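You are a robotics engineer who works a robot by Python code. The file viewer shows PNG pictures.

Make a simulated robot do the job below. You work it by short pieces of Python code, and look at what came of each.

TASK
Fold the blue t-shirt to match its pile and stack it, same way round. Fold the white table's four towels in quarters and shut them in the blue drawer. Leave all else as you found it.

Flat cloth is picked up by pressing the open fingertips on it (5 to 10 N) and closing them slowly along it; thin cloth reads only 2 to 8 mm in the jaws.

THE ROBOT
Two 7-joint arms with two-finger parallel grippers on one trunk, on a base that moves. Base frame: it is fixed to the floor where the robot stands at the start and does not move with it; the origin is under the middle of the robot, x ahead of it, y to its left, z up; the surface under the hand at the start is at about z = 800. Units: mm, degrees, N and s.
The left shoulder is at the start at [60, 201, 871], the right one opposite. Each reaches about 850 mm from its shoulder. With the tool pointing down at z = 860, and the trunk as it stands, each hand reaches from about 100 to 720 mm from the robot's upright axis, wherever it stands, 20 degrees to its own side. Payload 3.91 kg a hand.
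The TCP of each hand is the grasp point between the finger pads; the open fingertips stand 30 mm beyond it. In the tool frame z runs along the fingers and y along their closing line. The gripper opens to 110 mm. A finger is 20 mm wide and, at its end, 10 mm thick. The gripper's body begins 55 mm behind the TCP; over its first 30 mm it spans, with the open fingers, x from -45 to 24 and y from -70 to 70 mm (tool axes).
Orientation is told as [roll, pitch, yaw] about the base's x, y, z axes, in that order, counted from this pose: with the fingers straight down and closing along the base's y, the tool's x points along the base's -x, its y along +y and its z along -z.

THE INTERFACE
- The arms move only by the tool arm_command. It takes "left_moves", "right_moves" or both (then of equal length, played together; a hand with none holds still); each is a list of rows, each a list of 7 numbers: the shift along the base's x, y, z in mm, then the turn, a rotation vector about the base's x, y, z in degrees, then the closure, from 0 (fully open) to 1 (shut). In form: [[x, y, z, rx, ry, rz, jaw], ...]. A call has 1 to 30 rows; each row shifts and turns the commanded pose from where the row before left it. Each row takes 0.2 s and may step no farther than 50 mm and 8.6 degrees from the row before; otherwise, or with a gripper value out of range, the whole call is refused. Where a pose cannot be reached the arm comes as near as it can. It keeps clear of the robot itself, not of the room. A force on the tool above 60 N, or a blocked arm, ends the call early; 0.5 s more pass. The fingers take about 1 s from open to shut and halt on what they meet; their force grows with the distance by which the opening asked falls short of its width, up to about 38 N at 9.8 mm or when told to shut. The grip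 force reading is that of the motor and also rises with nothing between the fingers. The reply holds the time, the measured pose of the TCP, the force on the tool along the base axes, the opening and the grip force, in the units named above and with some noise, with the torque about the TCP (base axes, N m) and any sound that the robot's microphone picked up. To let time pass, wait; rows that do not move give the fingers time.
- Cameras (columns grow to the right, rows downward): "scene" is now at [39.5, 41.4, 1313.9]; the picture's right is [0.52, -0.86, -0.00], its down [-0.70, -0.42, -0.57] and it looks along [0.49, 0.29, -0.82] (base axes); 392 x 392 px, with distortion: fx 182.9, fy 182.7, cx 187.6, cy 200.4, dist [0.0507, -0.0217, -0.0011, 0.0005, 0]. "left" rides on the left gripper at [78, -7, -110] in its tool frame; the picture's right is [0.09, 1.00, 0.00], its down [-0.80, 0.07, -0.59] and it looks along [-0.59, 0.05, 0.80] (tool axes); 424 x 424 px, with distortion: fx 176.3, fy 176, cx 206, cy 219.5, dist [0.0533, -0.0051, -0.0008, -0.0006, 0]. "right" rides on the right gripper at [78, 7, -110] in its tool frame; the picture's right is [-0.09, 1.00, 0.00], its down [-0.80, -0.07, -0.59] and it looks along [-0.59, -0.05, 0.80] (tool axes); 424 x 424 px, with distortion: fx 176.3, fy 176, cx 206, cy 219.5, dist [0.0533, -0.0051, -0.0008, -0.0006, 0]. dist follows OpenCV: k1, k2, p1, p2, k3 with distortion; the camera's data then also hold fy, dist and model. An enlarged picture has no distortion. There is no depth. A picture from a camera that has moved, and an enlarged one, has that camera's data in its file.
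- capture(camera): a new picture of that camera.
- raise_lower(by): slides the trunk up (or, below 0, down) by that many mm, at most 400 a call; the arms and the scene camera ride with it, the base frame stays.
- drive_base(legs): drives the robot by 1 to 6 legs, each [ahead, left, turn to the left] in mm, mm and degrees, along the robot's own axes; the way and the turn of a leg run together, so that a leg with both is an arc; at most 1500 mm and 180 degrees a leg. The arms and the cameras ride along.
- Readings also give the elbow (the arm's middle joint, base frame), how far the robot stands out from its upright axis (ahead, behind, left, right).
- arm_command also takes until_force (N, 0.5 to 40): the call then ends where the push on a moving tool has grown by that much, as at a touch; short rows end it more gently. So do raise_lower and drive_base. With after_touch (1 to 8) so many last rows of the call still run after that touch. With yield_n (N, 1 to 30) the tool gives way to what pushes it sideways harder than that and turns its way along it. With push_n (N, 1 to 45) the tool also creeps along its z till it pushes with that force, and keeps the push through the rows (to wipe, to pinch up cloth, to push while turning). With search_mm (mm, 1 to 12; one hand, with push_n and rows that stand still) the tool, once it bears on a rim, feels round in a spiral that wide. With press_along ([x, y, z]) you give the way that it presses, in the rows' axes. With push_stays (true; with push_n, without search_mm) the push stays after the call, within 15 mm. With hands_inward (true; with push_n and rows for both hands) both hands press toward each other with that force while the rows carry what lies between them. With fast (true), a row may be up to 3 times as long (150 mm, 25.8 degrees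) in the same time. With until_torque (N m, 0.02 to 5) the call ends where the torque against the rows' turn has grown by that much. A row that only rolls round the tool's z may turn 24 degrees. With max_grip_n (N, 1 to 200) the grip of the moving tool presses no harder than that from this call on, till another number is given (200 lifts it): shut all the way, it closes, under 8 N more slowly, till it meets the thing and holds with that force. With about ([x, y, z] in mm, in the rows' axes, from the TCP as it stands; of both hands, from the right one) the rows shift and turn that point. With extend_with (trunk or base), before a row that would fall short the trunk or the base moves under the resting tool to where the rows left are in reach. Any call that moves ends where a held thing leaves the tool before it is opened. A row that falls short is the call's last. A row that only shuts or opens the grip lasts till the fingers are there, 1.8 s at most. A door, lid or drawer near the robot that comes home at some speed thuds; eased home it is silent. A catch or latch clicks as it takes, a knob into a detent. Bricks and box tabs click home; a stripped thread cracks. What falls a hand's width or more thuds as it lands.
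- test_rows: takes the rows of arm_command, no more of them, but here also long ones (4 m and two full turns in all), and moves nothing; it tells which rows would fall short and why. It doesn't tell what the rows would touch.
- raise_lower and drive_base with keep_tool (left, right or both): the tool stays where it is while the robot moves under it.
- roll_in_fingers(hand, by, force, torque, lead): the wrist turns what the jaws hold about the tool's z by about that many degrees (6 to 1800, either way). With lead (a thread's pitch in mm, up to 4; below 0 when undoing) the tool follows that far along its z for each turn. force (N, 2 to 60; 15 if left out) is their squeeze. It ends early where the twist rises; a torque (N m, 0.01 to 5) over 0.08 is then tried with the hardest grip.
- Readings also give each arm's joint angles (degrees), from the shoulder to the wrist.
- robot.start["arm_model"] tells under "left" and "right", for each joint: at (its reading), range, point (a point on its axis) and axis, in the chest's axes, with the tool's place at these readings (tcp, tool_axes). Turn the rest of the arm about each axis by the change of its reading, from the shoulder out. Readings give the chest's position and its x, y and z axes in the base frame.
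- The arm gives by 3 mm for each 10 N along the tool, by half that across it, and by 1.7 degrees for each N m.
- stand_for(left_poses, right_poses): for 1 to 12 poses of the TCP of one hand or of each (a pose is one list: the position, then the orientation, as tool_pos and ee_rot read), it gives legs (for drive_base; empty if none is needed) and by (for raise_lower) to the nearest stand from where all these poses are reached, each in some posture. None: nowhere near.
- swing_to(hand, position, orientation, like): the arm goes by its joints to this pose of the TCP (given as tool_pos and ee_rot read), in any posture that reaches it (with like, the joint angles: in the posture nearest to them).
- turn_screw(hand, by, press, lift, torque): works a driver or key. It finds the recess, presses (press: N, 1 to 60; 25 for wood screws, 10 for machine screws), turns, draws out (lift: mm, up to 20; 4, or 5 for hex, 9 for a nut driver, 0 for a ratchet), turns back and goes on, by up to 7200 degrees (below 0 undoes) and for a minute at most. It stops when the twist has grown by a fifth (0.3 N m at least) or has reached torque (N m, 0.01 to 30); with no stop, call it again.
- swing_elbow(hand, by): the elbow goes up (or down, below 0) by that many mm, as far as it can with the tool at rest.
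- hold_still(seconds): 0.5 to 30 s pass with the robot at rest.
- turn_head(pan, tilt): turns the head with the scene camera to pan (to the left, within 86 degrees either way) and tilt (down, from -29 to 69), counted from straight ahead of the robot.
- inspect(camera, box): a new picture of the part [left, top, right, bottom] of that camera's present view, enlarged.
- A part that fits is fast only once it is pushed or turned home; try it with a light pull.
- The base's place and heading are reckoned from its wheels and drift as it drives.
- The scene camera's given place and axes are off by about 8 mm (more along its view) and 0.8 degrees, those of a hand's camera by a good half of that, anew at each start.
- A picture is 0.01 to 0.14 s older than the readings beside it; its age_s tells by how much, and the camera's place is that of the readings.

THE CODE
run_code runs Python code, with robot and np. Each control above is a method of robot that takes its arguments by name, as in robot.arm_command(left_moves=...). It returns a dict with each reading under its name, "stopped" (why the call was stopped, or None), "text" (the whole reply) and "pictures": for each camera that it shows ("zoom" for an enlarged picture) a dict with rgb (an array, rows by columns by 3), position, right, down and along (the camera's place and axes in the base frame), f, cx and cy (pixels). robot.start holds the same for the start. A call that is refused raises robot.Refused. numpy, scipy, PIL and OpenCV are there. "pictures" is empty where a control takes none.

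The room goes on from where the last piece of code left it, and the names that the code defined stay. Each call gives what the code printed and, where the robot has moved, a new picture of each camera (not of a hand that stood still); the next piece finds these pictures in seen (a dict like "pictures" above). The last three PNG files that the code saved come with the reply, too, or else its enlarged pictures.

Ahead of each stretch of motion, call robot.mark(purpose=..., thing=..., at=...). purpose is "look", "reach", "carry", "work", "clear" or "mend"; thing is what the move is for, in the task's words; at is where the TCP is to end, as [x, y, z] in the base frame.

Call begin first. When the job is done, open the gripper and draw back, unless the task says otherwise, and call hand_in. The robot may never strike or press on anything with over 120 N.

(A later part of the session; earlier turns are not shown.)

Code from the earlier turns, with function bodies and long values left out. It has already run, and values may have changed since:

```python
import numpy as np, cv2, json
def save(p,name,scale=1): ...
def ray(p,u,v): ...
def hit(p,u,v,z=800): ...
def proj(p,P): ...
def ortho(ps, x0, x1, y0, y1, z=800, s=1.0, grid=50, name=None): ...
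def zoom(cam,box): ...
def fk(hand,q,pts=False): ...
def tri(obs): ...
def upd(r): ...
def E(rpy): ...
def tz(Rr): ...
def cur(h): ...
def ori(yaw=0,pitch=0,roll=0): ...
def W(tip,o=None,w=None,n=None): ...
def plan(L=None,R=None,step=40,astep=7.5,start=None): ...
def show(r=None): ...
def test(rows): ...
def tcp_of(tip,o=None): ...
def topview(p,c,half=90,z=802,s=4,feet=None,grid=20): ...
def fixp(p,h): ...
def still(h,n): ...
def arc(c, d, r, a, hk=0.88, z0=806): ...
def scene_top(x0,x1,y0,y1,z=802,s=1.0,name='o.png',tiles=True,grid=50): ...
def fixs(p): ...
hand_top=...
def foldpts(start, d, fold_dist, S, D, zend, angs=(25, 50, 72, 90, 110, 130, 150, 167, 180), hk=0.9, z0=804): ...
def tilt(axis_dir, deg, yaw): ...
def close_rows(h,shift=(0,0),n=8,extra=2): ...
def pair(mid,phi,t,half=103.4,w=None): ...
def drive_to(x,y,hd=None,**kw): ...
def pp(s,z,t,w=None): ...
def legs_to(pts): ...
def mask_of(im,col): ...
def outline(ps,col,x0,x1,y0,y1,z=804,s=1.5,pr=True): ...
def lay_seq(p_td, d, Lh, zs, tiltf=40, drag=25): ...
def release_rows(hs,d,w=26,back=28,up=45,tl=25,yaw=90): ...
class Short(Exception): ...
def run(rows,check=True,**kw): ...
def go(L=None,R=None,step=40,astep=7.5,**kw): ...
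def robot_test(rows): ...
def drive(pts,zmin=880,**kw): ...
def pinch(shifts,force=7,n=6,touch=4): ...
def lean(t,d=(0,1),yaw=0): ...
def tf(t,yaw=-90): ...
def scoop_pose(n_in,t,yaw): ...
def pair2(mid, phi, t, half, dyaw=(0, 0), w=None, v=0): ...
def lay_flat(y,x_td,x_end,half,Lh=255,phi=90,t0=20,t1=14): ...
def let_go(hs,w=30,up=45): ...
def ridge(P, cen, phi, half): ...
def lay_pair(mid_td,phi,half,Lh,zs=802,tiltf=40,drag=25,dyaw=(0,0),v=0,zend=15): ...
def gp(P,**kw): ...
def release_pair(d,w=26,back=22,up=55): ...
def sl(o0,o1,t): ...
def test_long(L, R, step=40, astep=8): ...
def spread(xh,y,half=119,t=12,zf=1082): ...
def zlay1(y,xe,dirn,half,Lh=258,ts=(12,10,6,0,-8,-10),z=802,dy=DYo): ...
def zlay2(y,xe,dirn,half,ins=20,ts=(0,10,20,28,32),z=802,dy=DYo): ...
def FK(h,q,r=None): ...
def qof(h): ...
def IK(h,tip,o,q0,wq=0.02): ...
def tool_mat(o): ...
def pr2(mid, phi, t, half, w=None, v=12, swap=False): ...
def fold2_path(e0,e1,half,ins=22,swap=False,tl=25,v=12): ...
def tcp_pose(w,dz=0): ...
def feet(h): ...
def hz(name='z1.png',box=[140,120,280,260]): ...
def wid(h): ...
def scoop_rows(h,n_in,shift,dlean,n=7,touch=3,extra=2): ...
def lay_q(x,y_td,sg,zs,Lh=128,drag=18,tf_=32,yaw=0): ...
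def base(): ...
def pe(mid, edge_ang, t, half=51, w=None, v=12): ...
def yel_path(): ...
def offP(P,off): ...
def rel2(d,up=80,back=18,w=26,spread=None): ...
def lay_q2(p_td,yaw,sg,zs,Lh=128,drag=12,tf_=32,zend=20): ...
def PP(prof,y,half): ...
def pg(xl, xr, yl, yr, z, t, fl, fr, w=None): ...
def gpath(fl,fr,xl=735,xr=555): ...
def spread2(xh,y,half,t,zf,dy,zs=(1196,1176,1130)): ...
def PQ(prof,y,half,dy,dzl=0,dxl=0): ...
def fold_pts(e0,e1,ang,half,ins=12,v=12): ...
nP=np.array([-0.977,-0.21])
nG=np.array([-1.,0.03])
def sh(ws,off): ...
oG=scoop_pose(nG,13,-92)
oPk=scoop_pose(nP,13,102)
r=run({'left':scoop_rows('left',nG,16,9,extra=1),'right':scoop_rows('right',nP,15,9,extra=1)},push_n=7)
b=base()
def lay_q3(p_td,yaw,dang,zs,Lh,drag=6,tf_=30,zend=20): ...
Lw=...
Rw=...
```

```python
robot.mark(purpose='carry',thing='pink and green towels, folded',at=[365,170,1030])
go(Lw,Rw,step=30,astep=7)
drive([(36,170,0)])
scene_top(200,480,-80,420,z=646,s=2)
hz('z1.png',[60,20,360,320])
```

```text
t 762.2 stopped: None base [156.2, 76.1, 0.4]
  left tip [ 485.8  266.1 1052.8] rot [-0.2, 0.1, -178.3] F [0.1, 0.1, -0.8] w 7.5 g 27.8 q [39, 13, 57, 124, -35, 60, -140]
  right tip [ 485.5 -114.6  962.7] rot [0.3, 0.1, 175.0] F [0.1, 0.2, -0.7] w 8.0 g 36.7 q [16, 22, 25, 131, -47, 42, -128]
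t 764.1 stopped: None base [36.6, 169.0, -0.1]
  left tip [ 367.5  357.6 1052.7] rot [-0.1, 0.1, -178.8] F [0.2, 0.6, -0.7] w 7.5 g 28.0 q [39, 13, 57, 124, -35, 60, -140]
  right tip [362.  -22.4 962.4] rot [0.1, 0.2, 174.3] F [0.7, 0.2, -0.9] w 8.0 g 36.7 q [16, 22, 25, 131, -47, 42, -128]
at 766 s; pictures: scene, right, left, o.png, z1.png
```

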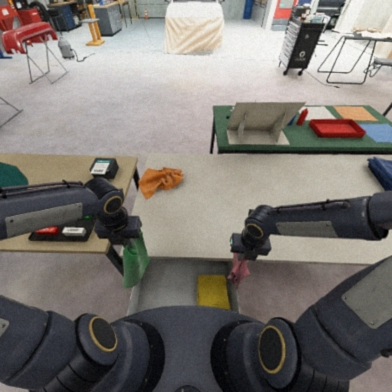

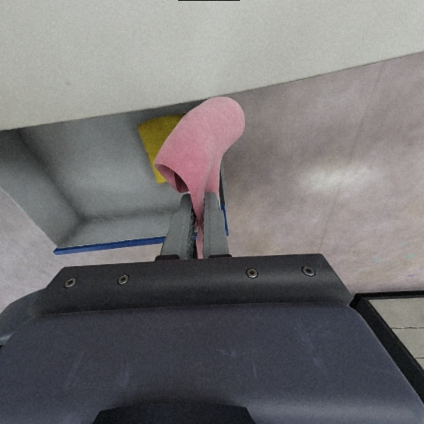

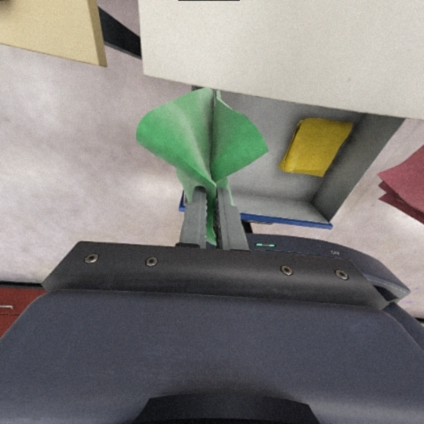

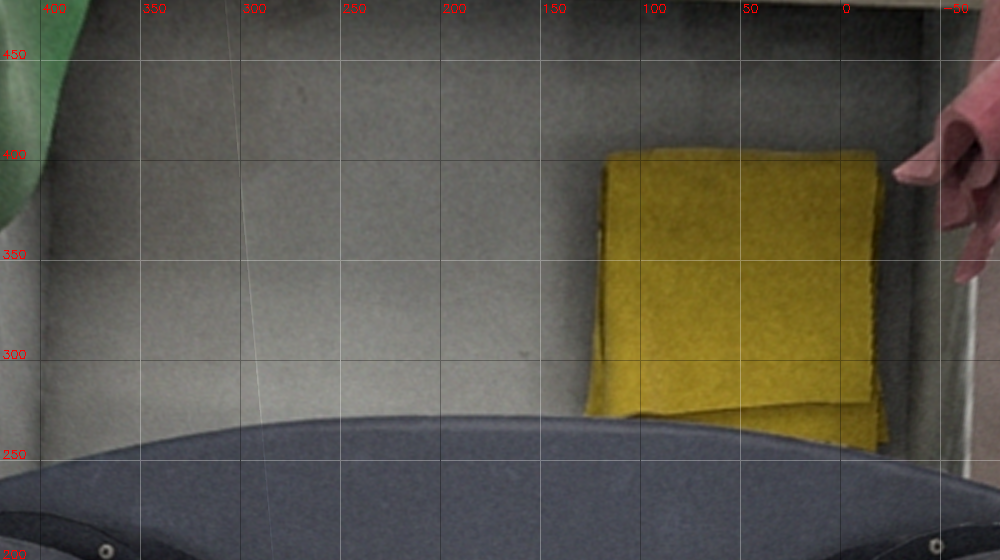

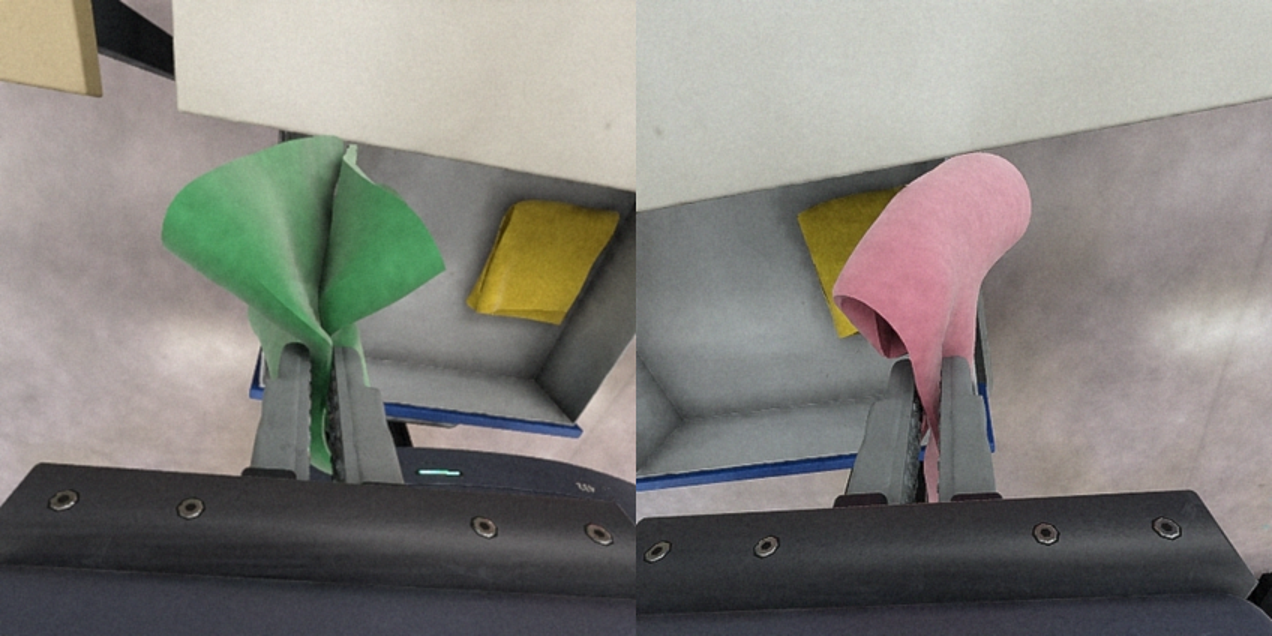

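```python
robot.mark(purpose='carry',thing='green towel, folded',at=[305,140,690])
QG,dG=lay_q3((305,366),-180,-90,641,Lh=214,drag=0,tf_=28)
L=[W((325,360,980),ori(-180))]+QG
R=[W((362,-50,962)),W((362,-90,962))]+[W(None)]*6
go(L,R,step=28,astep=6)
zl=zoom('left',[0,40,320,360]);save(zl,'z1.png',2)
```

```text
t 771.4 stopped: None base [36.6, 169.0, -0.1]
  left tip [305.1 155.6 662.4] rot [-27.8, -0.1, 179.8] F [0.2, 0.1, 0.2] w 7.5 g 27.4 q [-18, 107, 26, 86, -87, 71, -70]
  right tip [362.  -90.1 963.5] rot [0.0, 0.2, 174.4] F [0.3, 0.3, -0.6] w 8.0 g 36.5 q [28, 17, 24, 130, -44, 41, -145]
at 772 s; pictures: scene, right, left, z1.png
```

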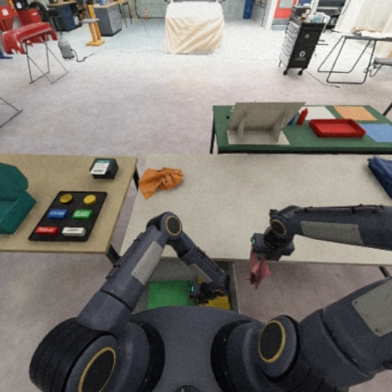

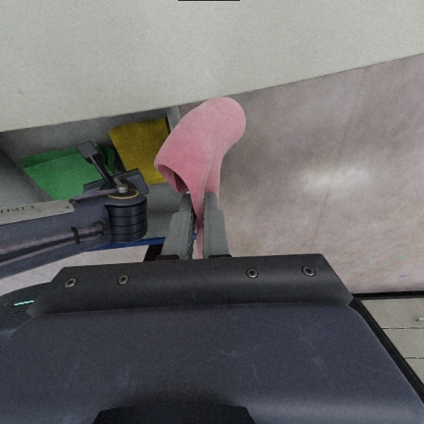

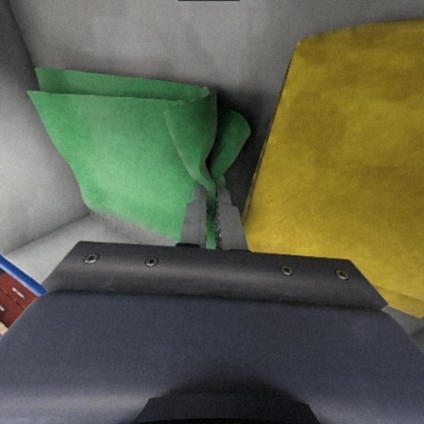

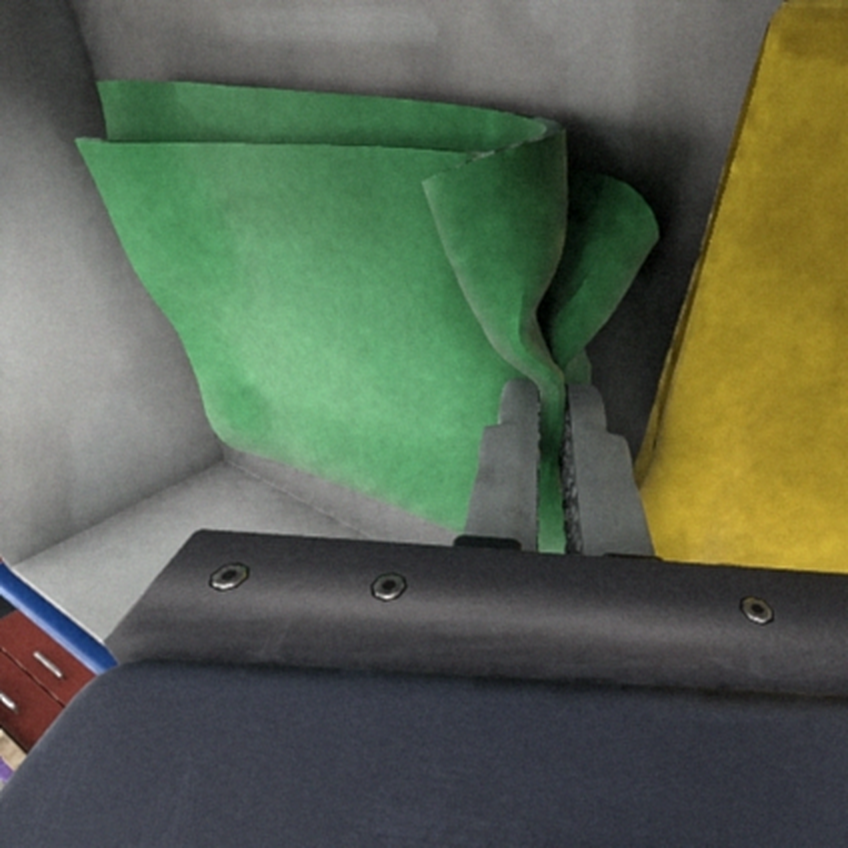

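```python
robot.mark(purpose='clear',thing='green towel',at=[330,330,950])
p,o=cur('left');d3=np.array([*dG,0])
L=[W(p+[0,1,2],None,17),W(p+[0,1,5],None,27),W(p+[0,0,8],None,27),W(p+d3*16+[0,0,24],tilt(dG,25,-180),27,n=2),W(p+d3*18+[0,0,70],tilt(dG,15,-180),30),W(p+[-3,15,150],tilt(dG,4,-178),30)]
go(L,None,step=30,astep=6)
pl_=fixp(robot.capture(camera='left')['pictures']['left'],'left')
ortho(pl_,190,450,-50,420,z=652,s=2.2,grid=20,name='o1.png')
zl=zoom('left',[20,30,400,410]);save(zl,'z1.png',2)
```

```text
t 774.4 stopped: None base [36.6, 169.0, -0.1]
  left tip [302.3 170.6 812.8] rot [-4.3, 0.0, -177.7] F [0.1, 0.4, 0.2] w 30.5 g 0.1 q [-3, 77, 37, 122, -94, 59, -60]
  right tip [362.1 -90.1 963.5] rot [0.0, 0.2, 174.3] F [0.5, 0.0, -0.7] w 8.0 g 36.7 q [28, 17, 24, 130, -44, 41, -145]
at 775 s; pictures: scene, left, o1.png, z1.png
```

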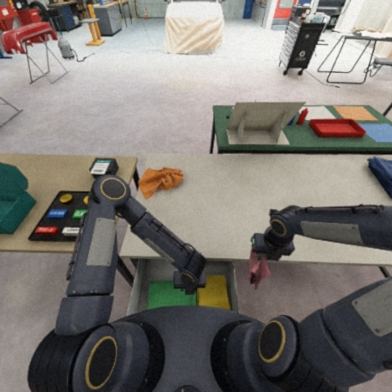

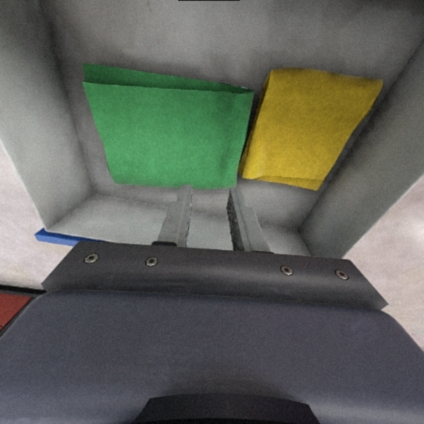

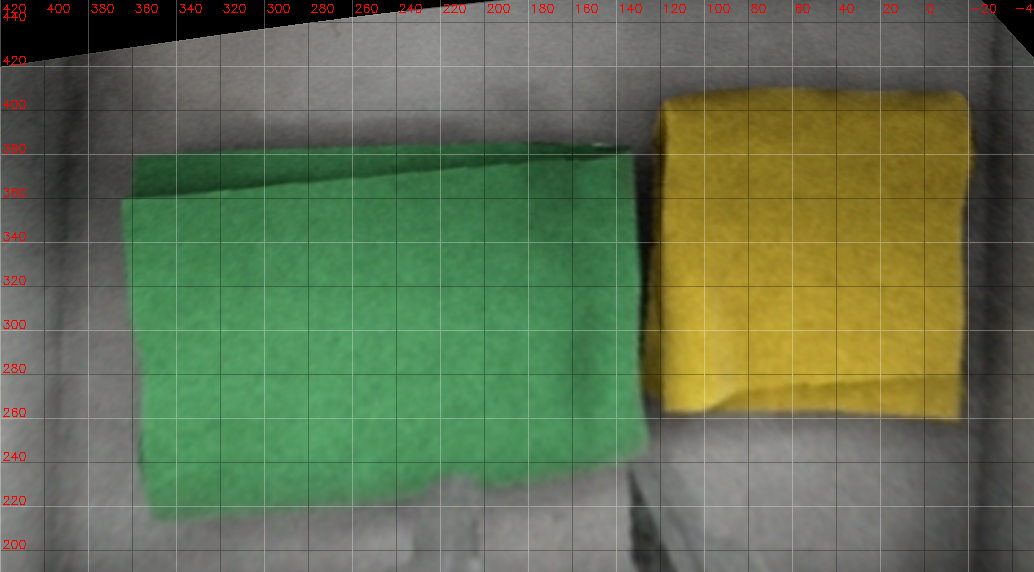

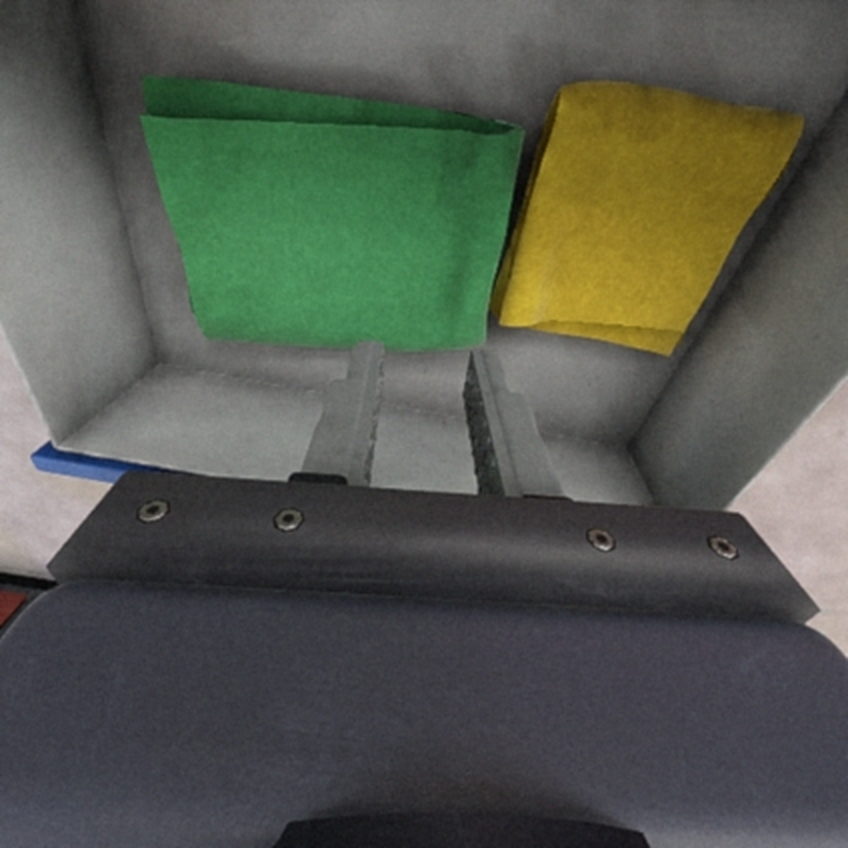

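```python
robot.mark(purpose='carry',thing='pink towel, folded',at=[320,130,710])
QP,dP=lay_q3((319,-4),180,90,660,Lh=124,drag=0,tf_=28)
R=[W((345,-40,955),ori(178)),W((324,12,905),ori(180)),W((320,8,840),ori(180))]+QP
L=[W((320,230,890),ori(-165)),W((370,330,950),ori(-140)),W((420,380,965),ori(-120))]+[W(None)]*7
go(L,R,step=28,astep=6)
zr=zoom('right',[110,40,400,330]);save(zr,'z1.png',2)
```

```text
t 780.4 stopped: None base [36.6, 169.0, -0.1]
  left tip [420.3 380.5 964.6] rot [0.0, 0.0, -120.2] F [0.0, 0.2, 0.4] w 30.5 g 0.1 q [40, 35, 52, 120, -59, 58, -70]
  right tip [319.3 116.  679.7] rot [28.0, -0.1, 179.9] F [-0.3, -0.2, -1.0] w 8.0 g 37.0 q [-20, 96, 13, 97, -83, 58, -70]
at 781 s; pictures: scene, right, left, z1.png
```

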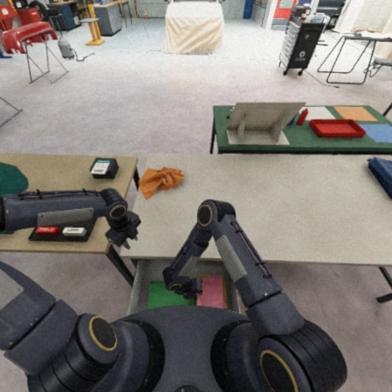

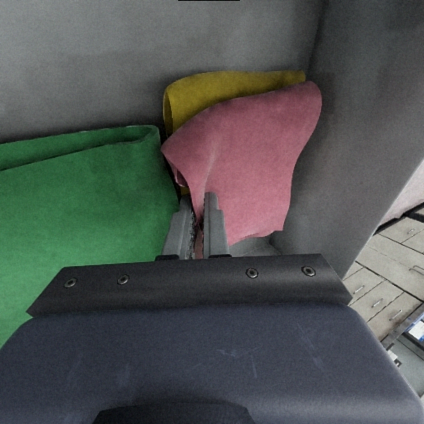

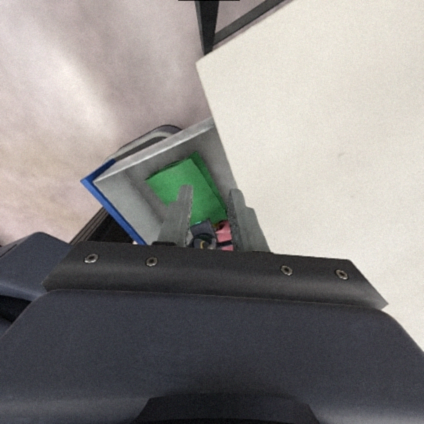

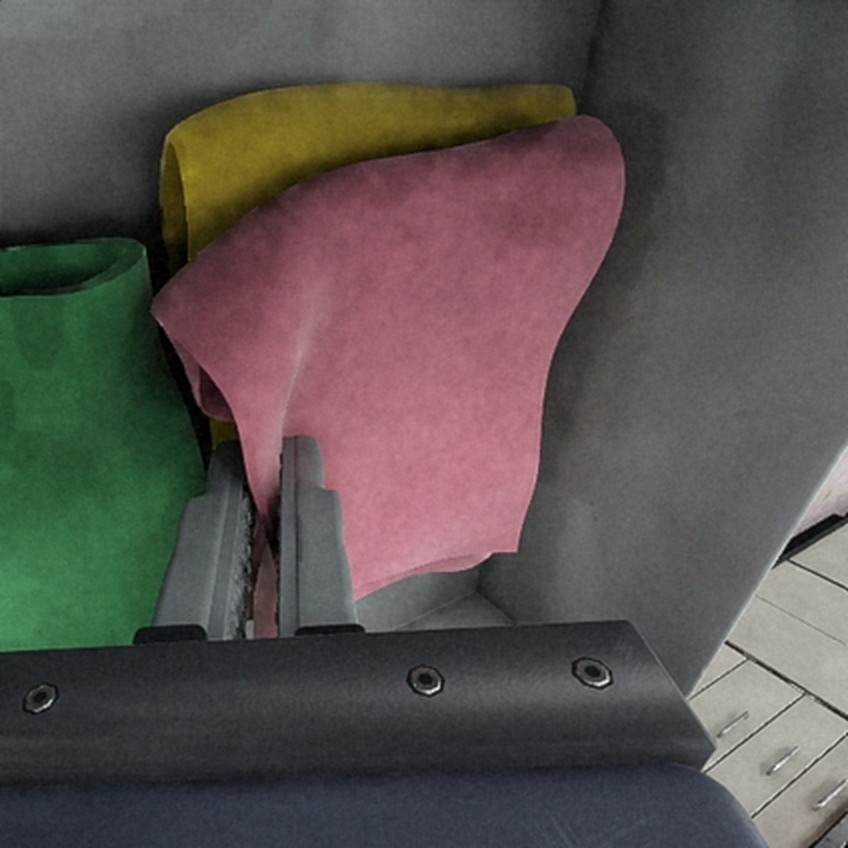

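```python
robot.mark(purpose='clear',thing='pink towel',at=[315,110,850])
p,o=cur('right');d3=np.array([*dP,0])
R=[W(p+[0,1,1.5],None,18),W(p+[0,2,3],None,29),W(p+[0,3,4.5],None,29),W(p+d3*22+[0,0,18],tilt(dP,25,180),29,n=2),W(p+d3*22+[0,0,65],tilt(dP,15,180),30),W(p+[-3,-10,140],tilt(dP,4,176),30)]
go(None,R,step=30,astep=6)
pr_=fixp(robot.capture(camera='right')['pictures']['right'],'right')
ortho(pr_,190,450,-60,400,z=675,s=2.2,grid=20,name='o1.png')
zr=zoom('right',[150,30,390,270]);save(zr,'z1.png',2)
```

```text
t 783.2 stopped: None base [36.6, 169.0, -0.1]
  left tip [420.2 380.1 964.6] rot [-0.1, 0.0, -120.2] F [0.2, 0.3, 0.1] w 30.5 g 0.0 q [40, 35, 52, 120, -59, 58, -70]
  right tip [316.4 105.5 820. ] rot [4.1, 0.4, 176.3] F [-0.1, -0.1, -0.7] w 29.0 g 0.0 q [-6, 64, 22, 128, -92, 42, -63]
at 783 s; pictures: scene, right, o1.png, z1.png
```

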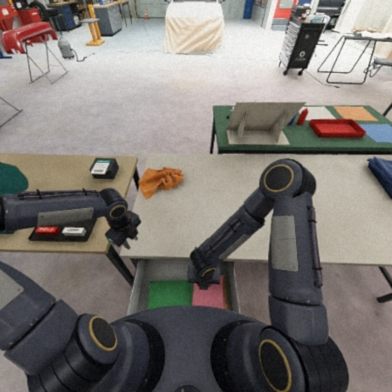

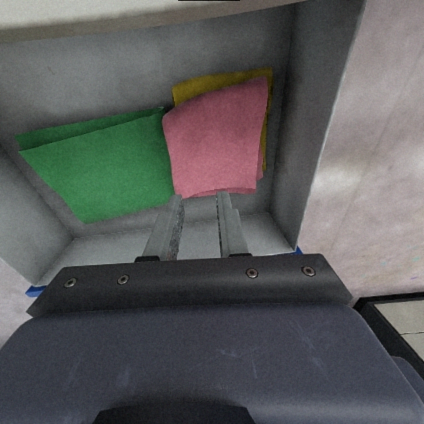

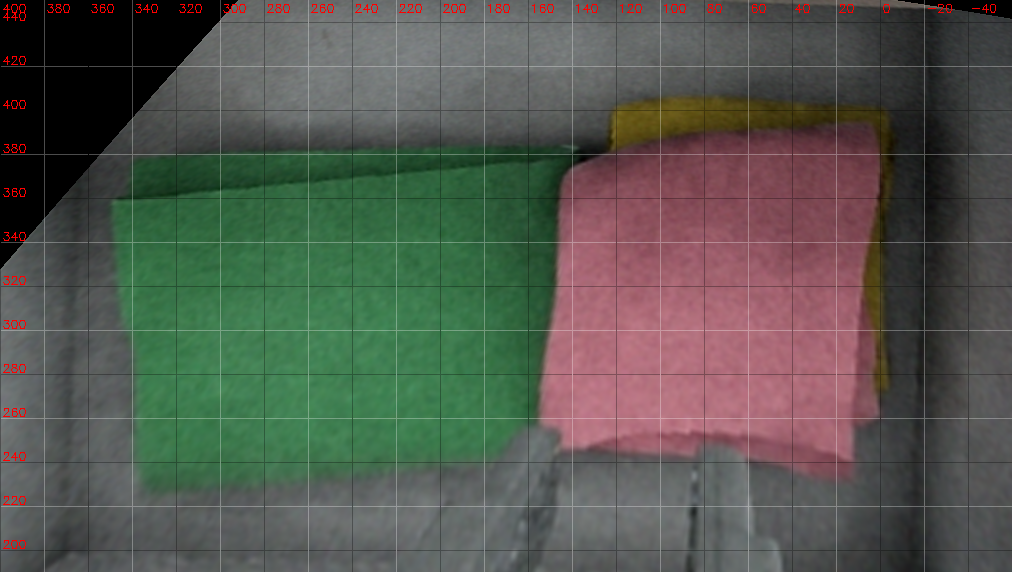

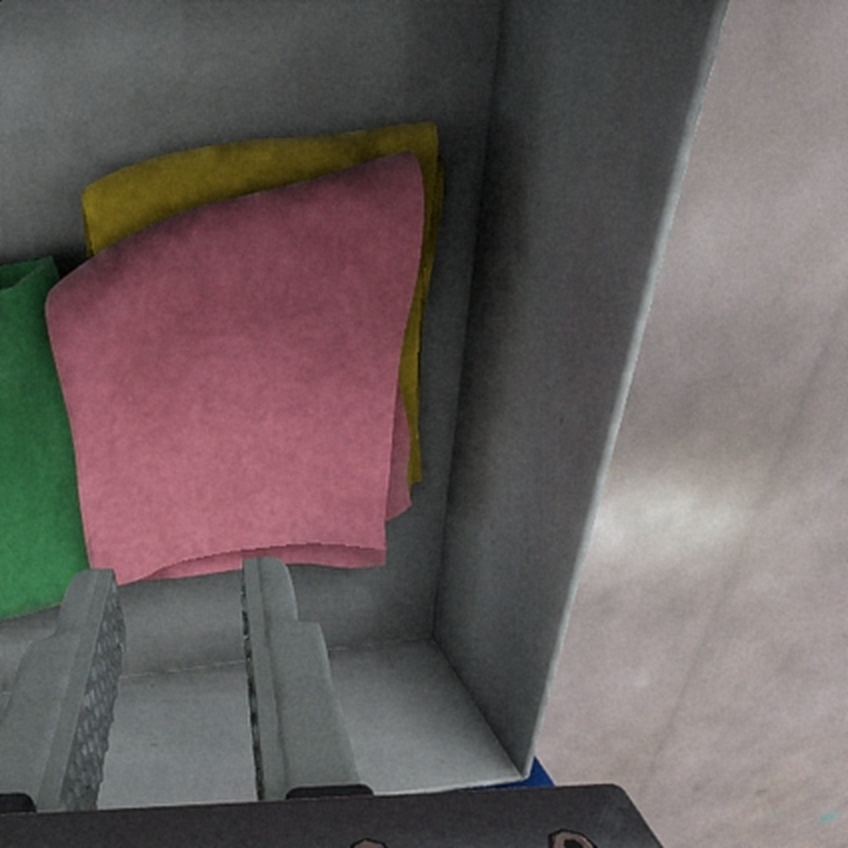

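```python
robot.mark(purpose='reach',thing='orange towel',at=[770,395,860])
b=base()
go([W((440,370,965),ori(-110)),W((b[0]+430,b[1]+260,975),ori(-100))],[W((335,70,900),ori(150)),W((b[0]+480,b[1]-60,935),tf(8,60))],step=40,astep=8)
drive([(160,255,0)])
scene_top(720,1100,150,520,z=804,s=2.4)
z1=zoom('scene',[125,160,215,250]);save(z1,'z1.png',2)
```

```text
t 787.0 stopped: None base [36.6, 169.0, -0.1]
  left tip [466.  428.9 974.4] rot [0.2, -0.1, -99.9] F [0.0, 0.1, 0.1] w 30.5 g 0.1 q [42, 36, 49, 109, -55, 61, -64]
  right tip [516.8 109.3 934.8] rot [-6.6, -3.9, 60.1] F [0.4, -0.1, -0.5] w 29.0 g 0.0 q [-7, 48, 18, 101, -53, 45, 0]
t 788.7 stopped: None base [162.5, 257.1, -0.3]
  left tip [592.7 514.2 974. ] rot [0.1, -0.1, -100.0] F [0.1, 0.2, 0.3] w 30.5 g 0.0 q [42, 36, 49, 109, -55, 61, -64]
  right tip [642.7 194.5 934.5] rot [-6.6, -3.9, 60.1] F [0.0, -0.2, -0.3] w 29.0 g 0.0 q [-7, 48, 18, 101, -53, 45, 0]
at 789 s; pictures: scene, right, left, o.png, z1.png
```

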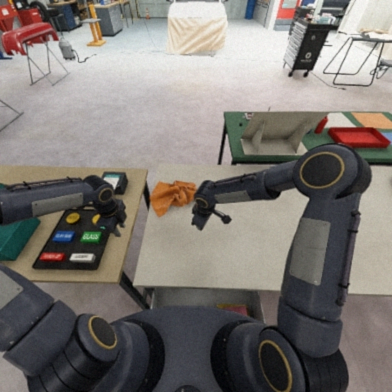

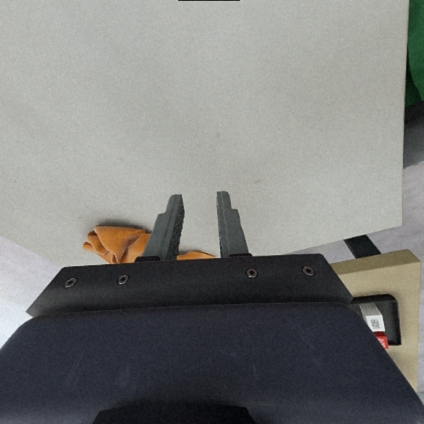

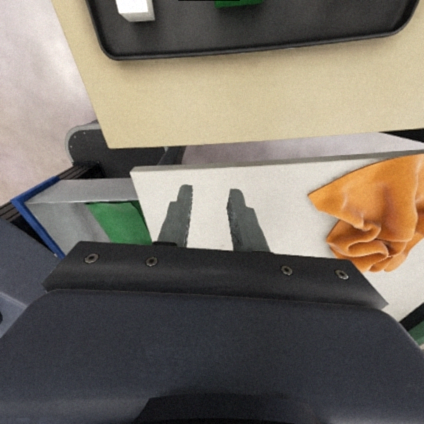

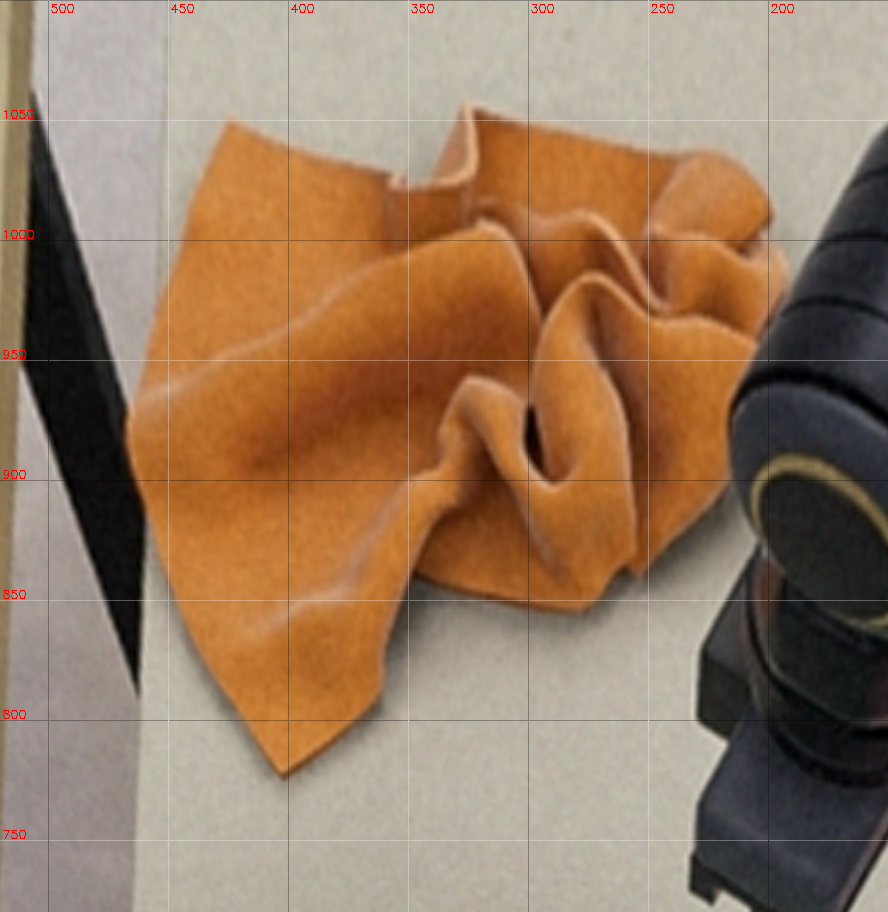

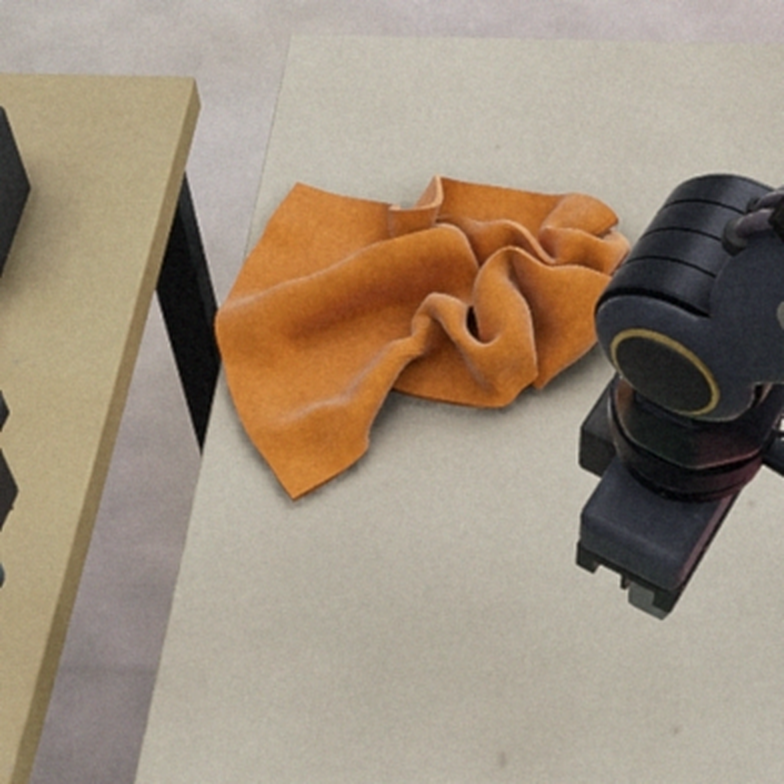

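```python
ue=np.array([np.cos(np.radians(32)),np.sin(np.radians(32))]);nN=np.array([ue[1],-ue[0]])
oN=tilt(tuple(-nN),3,0)*tilt(tuple(-ue),13,32)
print(tz(oN))
go([W((590,500,974))],[W((760,370,875),sl(cur('right')[1],oN,.8),32)],step=40,astep=8) if False else None
go(None,[W((760,372,878),sl(cur('right')[1],oN,.8),32),W((793,410,832),oN,32)],step=40,astep=8)
hand_top(None,(800,405),half=60,z=804,s=5,fr=[(793,410,32,32)])
zr=zoom('right',[130,110,290,270]);save(zr,'z1.png',2)
```

```text
[ 0.21779233  0.07596003 -0.97303472]
t 790.8 stopped: None base [162.6, 257.1, -0.3]
  left tip [592.1 513.9 974.5] rot [0.2, -0.1, -100.0] F [0.2, 0.2, 0.1] w 30.5 g 0.0 q [42, 35, 49, 109, -55, 61, -64]
  right tip [792.3 409.8 833.8] rot [-3.0, -13.0, 32.6] F [0.0, -0.5, -0.2] w 32.0 g 0.0 q [-25, 94, 16, 32, -43, 56, 14]
at 791 s; pictures: scene, right, o1.png, z1.png
```

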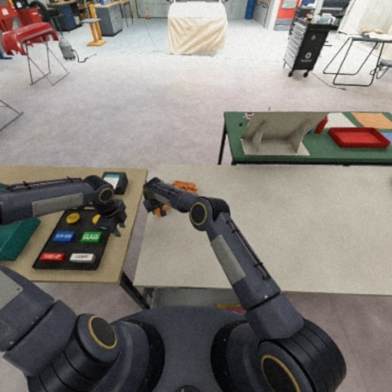

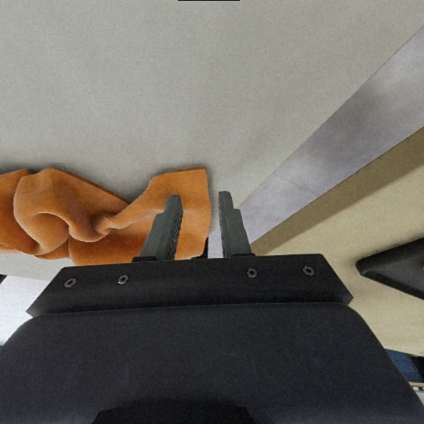

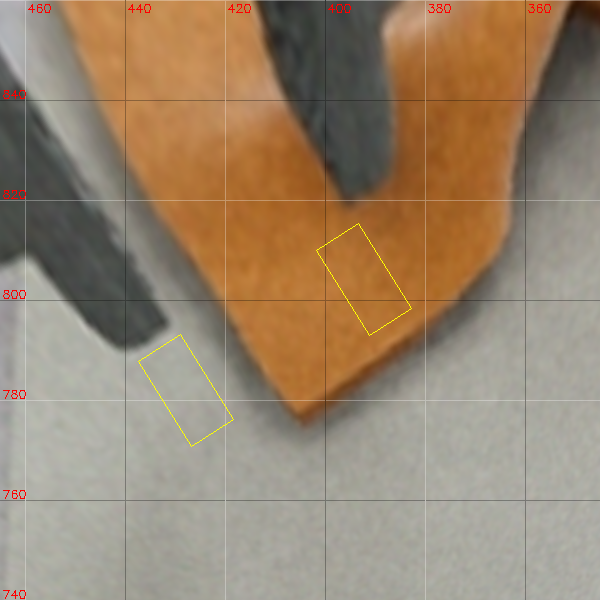

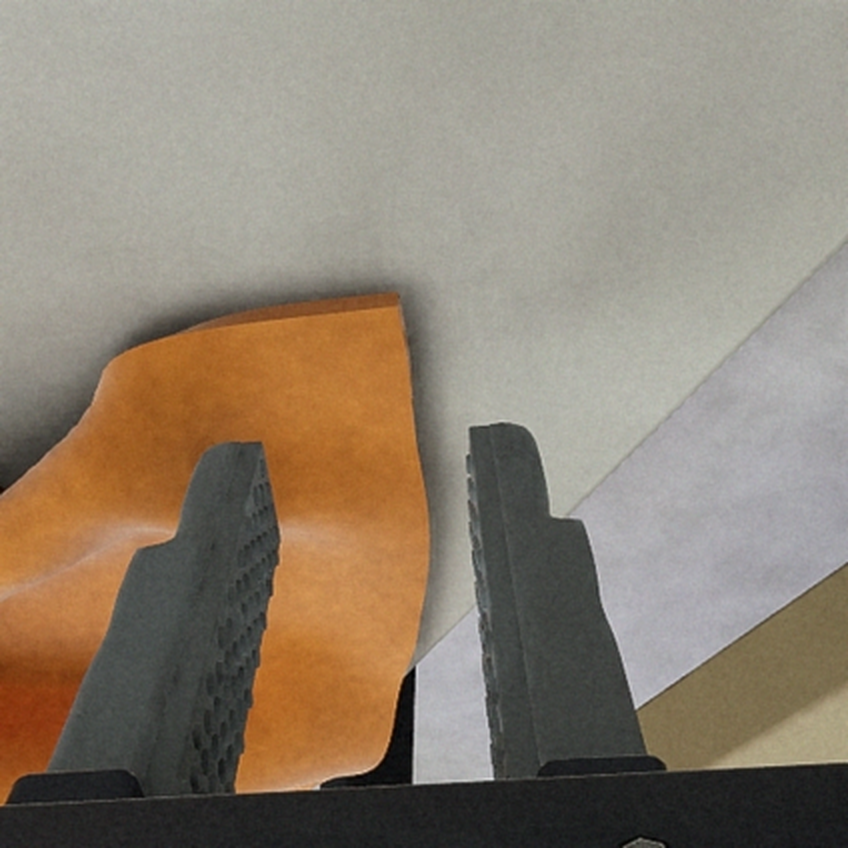

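```python
go(None,[W((795.5,409.5,808),oN,32)],step=13)
r=run({'right':scoop_rows('right',nN,11,3,n=6,touch=4,extra=2)},push_n=7);show(r)
zr=zoom('right',[130,110,290,270]);save(zr,'z0.png',2)
if wid('right')>1:
    robot.mark(purpose='work',thing='orange towel: draw it in',at=[520,130,850])
    go(None,[W(cur('right')[0]+[-3,-3,22])],step=12)
    zr=zoom('right',[130,110,290,270]);save(zr,'z1.png',2)
```

```text
t 792.4 stopped: None base [162.6, 257.1, -0.3]
  left tip [592.3 514.3 974.3] rot [0.2, -0.1, -100.0] F [0.2, 0.4, 0.3] w 30.5 g 0.1 q [42, 35, 49, 109, -55, 61, -64]
  right tip [795.9 409.3 808.1] rot [-3.0, -13.1, 32.6] F [0.0, -0.6, -0.1] w 32.0 g 0.1 q [-25, 98, 16, 28, -43, 56, 12]
t 795.0 stopped: None base [162.6, 257.1, -0.3]
  left tip [592.1 514.3 974.3] rot [0.2, -0.1, -100.0] F [0.2, 0.3, 0.2] w 30.5 g 0.0 q [42, 36, 49, 109, -55, 61, -64]
  right tip [803.7 402.6 804.2] rot [-5.9, -13.1, 33.4] F [-0.3, 1.4, 6.9] w 2.5 g 37.8 q [-25, 100, 14, 24, -44, 57, 11]
t 796.0 stopped: None base [162.6, 257.1, -0.3]
  left tip [592.2 514.3 976.5] rot [0.2, -0.1, -100.0] F [0.1, 0.4, 0.0] w 30.5 g 0.0 q [42, 35, 49, 109, -55, 61, -64]
  right tip [799.5 398.3 822.5] rot [-6.2, -13.1, 33.5] F [0.4, -0.3, -0.3] w 2.5 g 38.3 q [-25, 95, 13, 31, -44, 56, 14]
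at 796 s; pictures: scene, right, z0.png, z1.png
```

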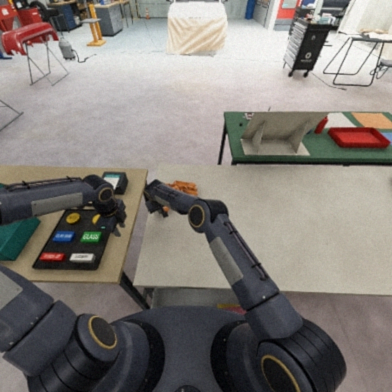

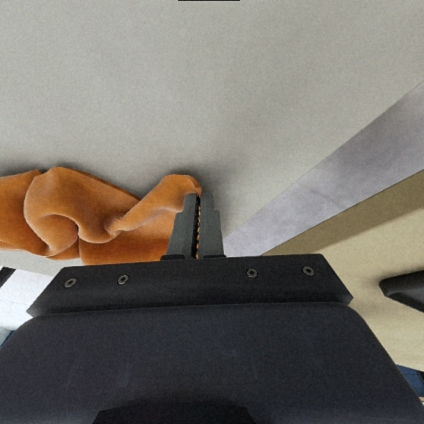

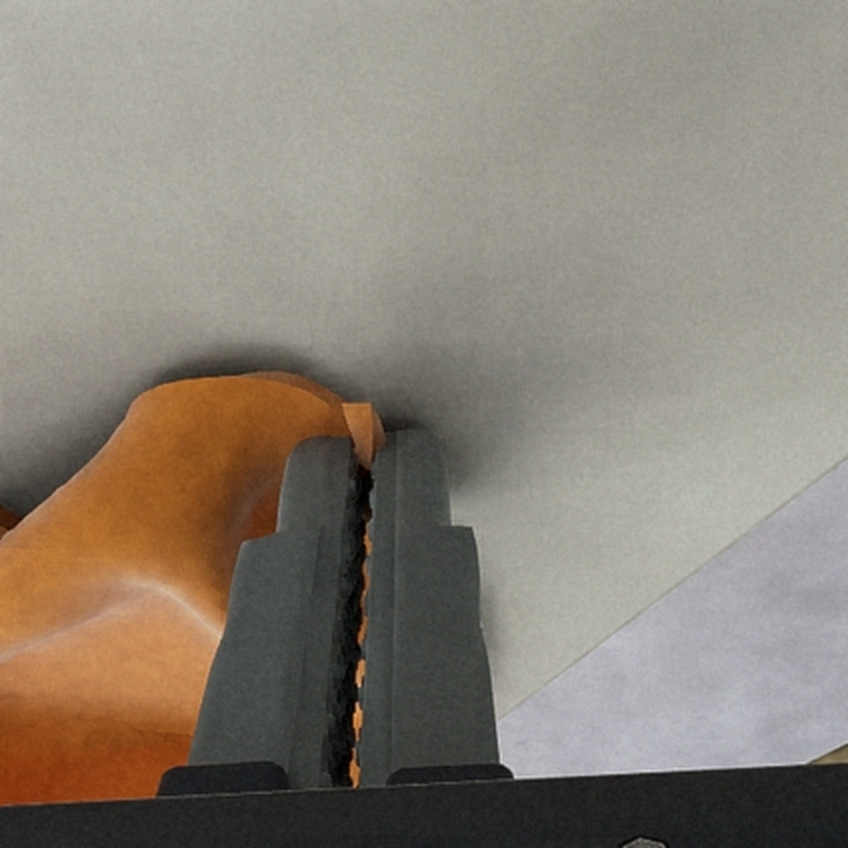

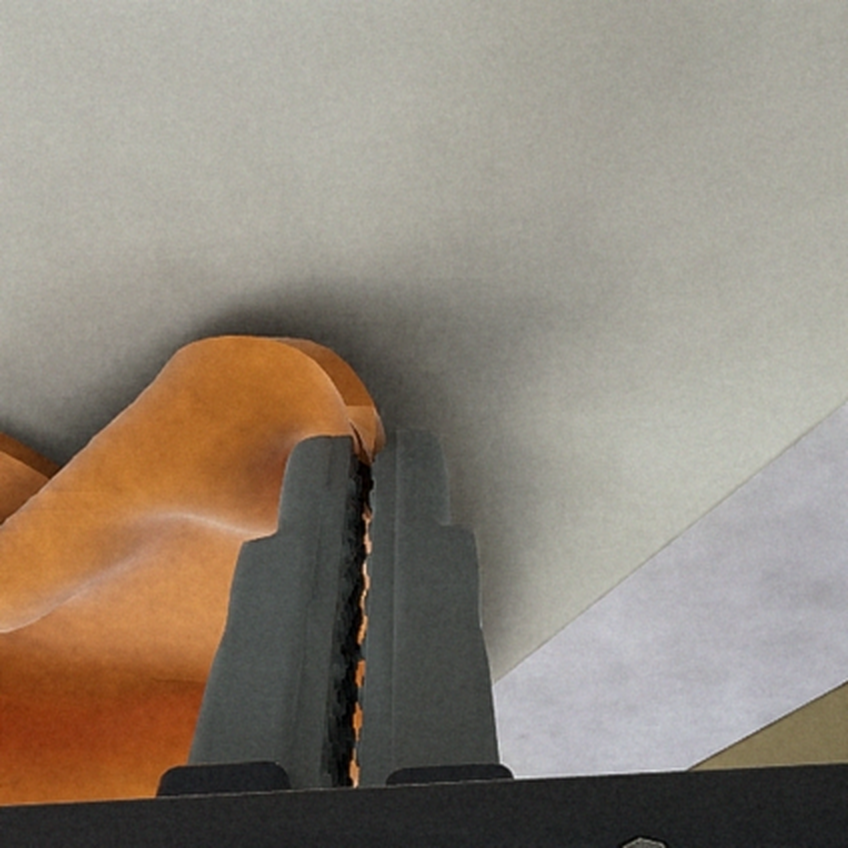

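```python
show()
p=robot.capture(camera='scene')['pictures']['scene']
save(p,'s.png',2)
scene_top(400,1150,-200,560,803,1.2)
```

```text
t 796.0 stopped: None base [162.6, 257.1, -0.3]
  left tip [592.2 514.3 976.5] rot [0.2, -0.1, -100.0] F [0.1, 0.4, 0.0] w 30.5 g 0.0 q [42, 35, 49, 109, -55, 61, -64]
  right tip [799.5 398.3 822.5] rot [-6.2, -13.1, 33.5] F [0.4, -0.3, -0.3] w 2.5 g 38.3 q [-25, 95, 13, 31, -44, 56, 14]
at 796 s; pictures: s.png, o.png
```

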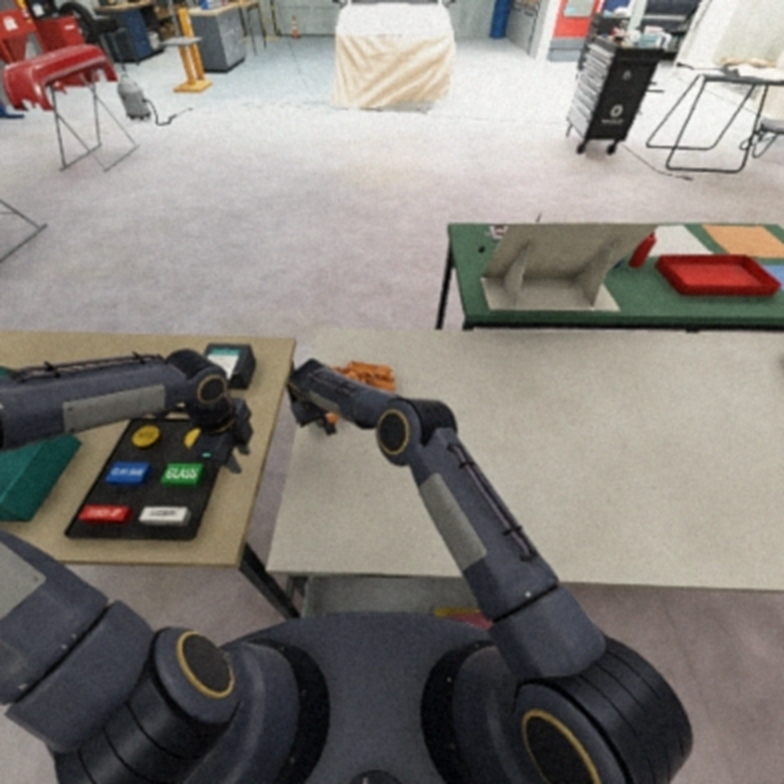

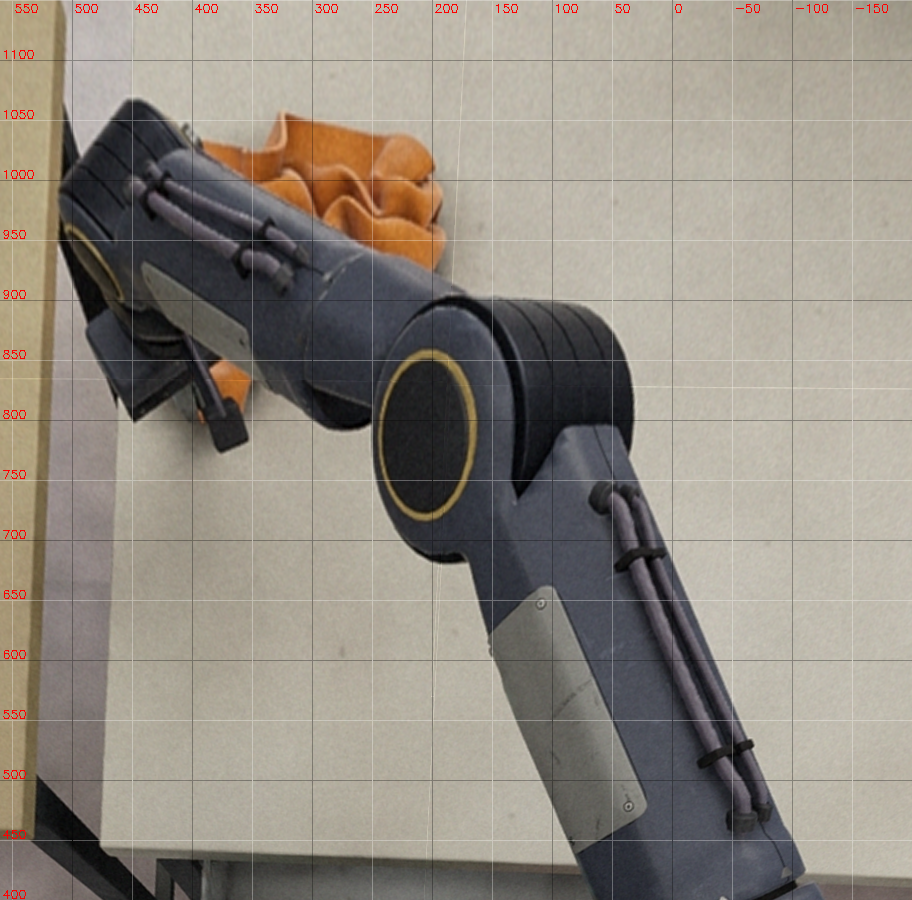

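```python
pl=robot.capture(camera='left')['pictures']['left'];pr=robot.capture(camera='right')['pictures']['right']
save(pl,'l.png',2);save(pr,'r.png',2)
```

```text
at 796 s; pictures: l.png, r.png
```

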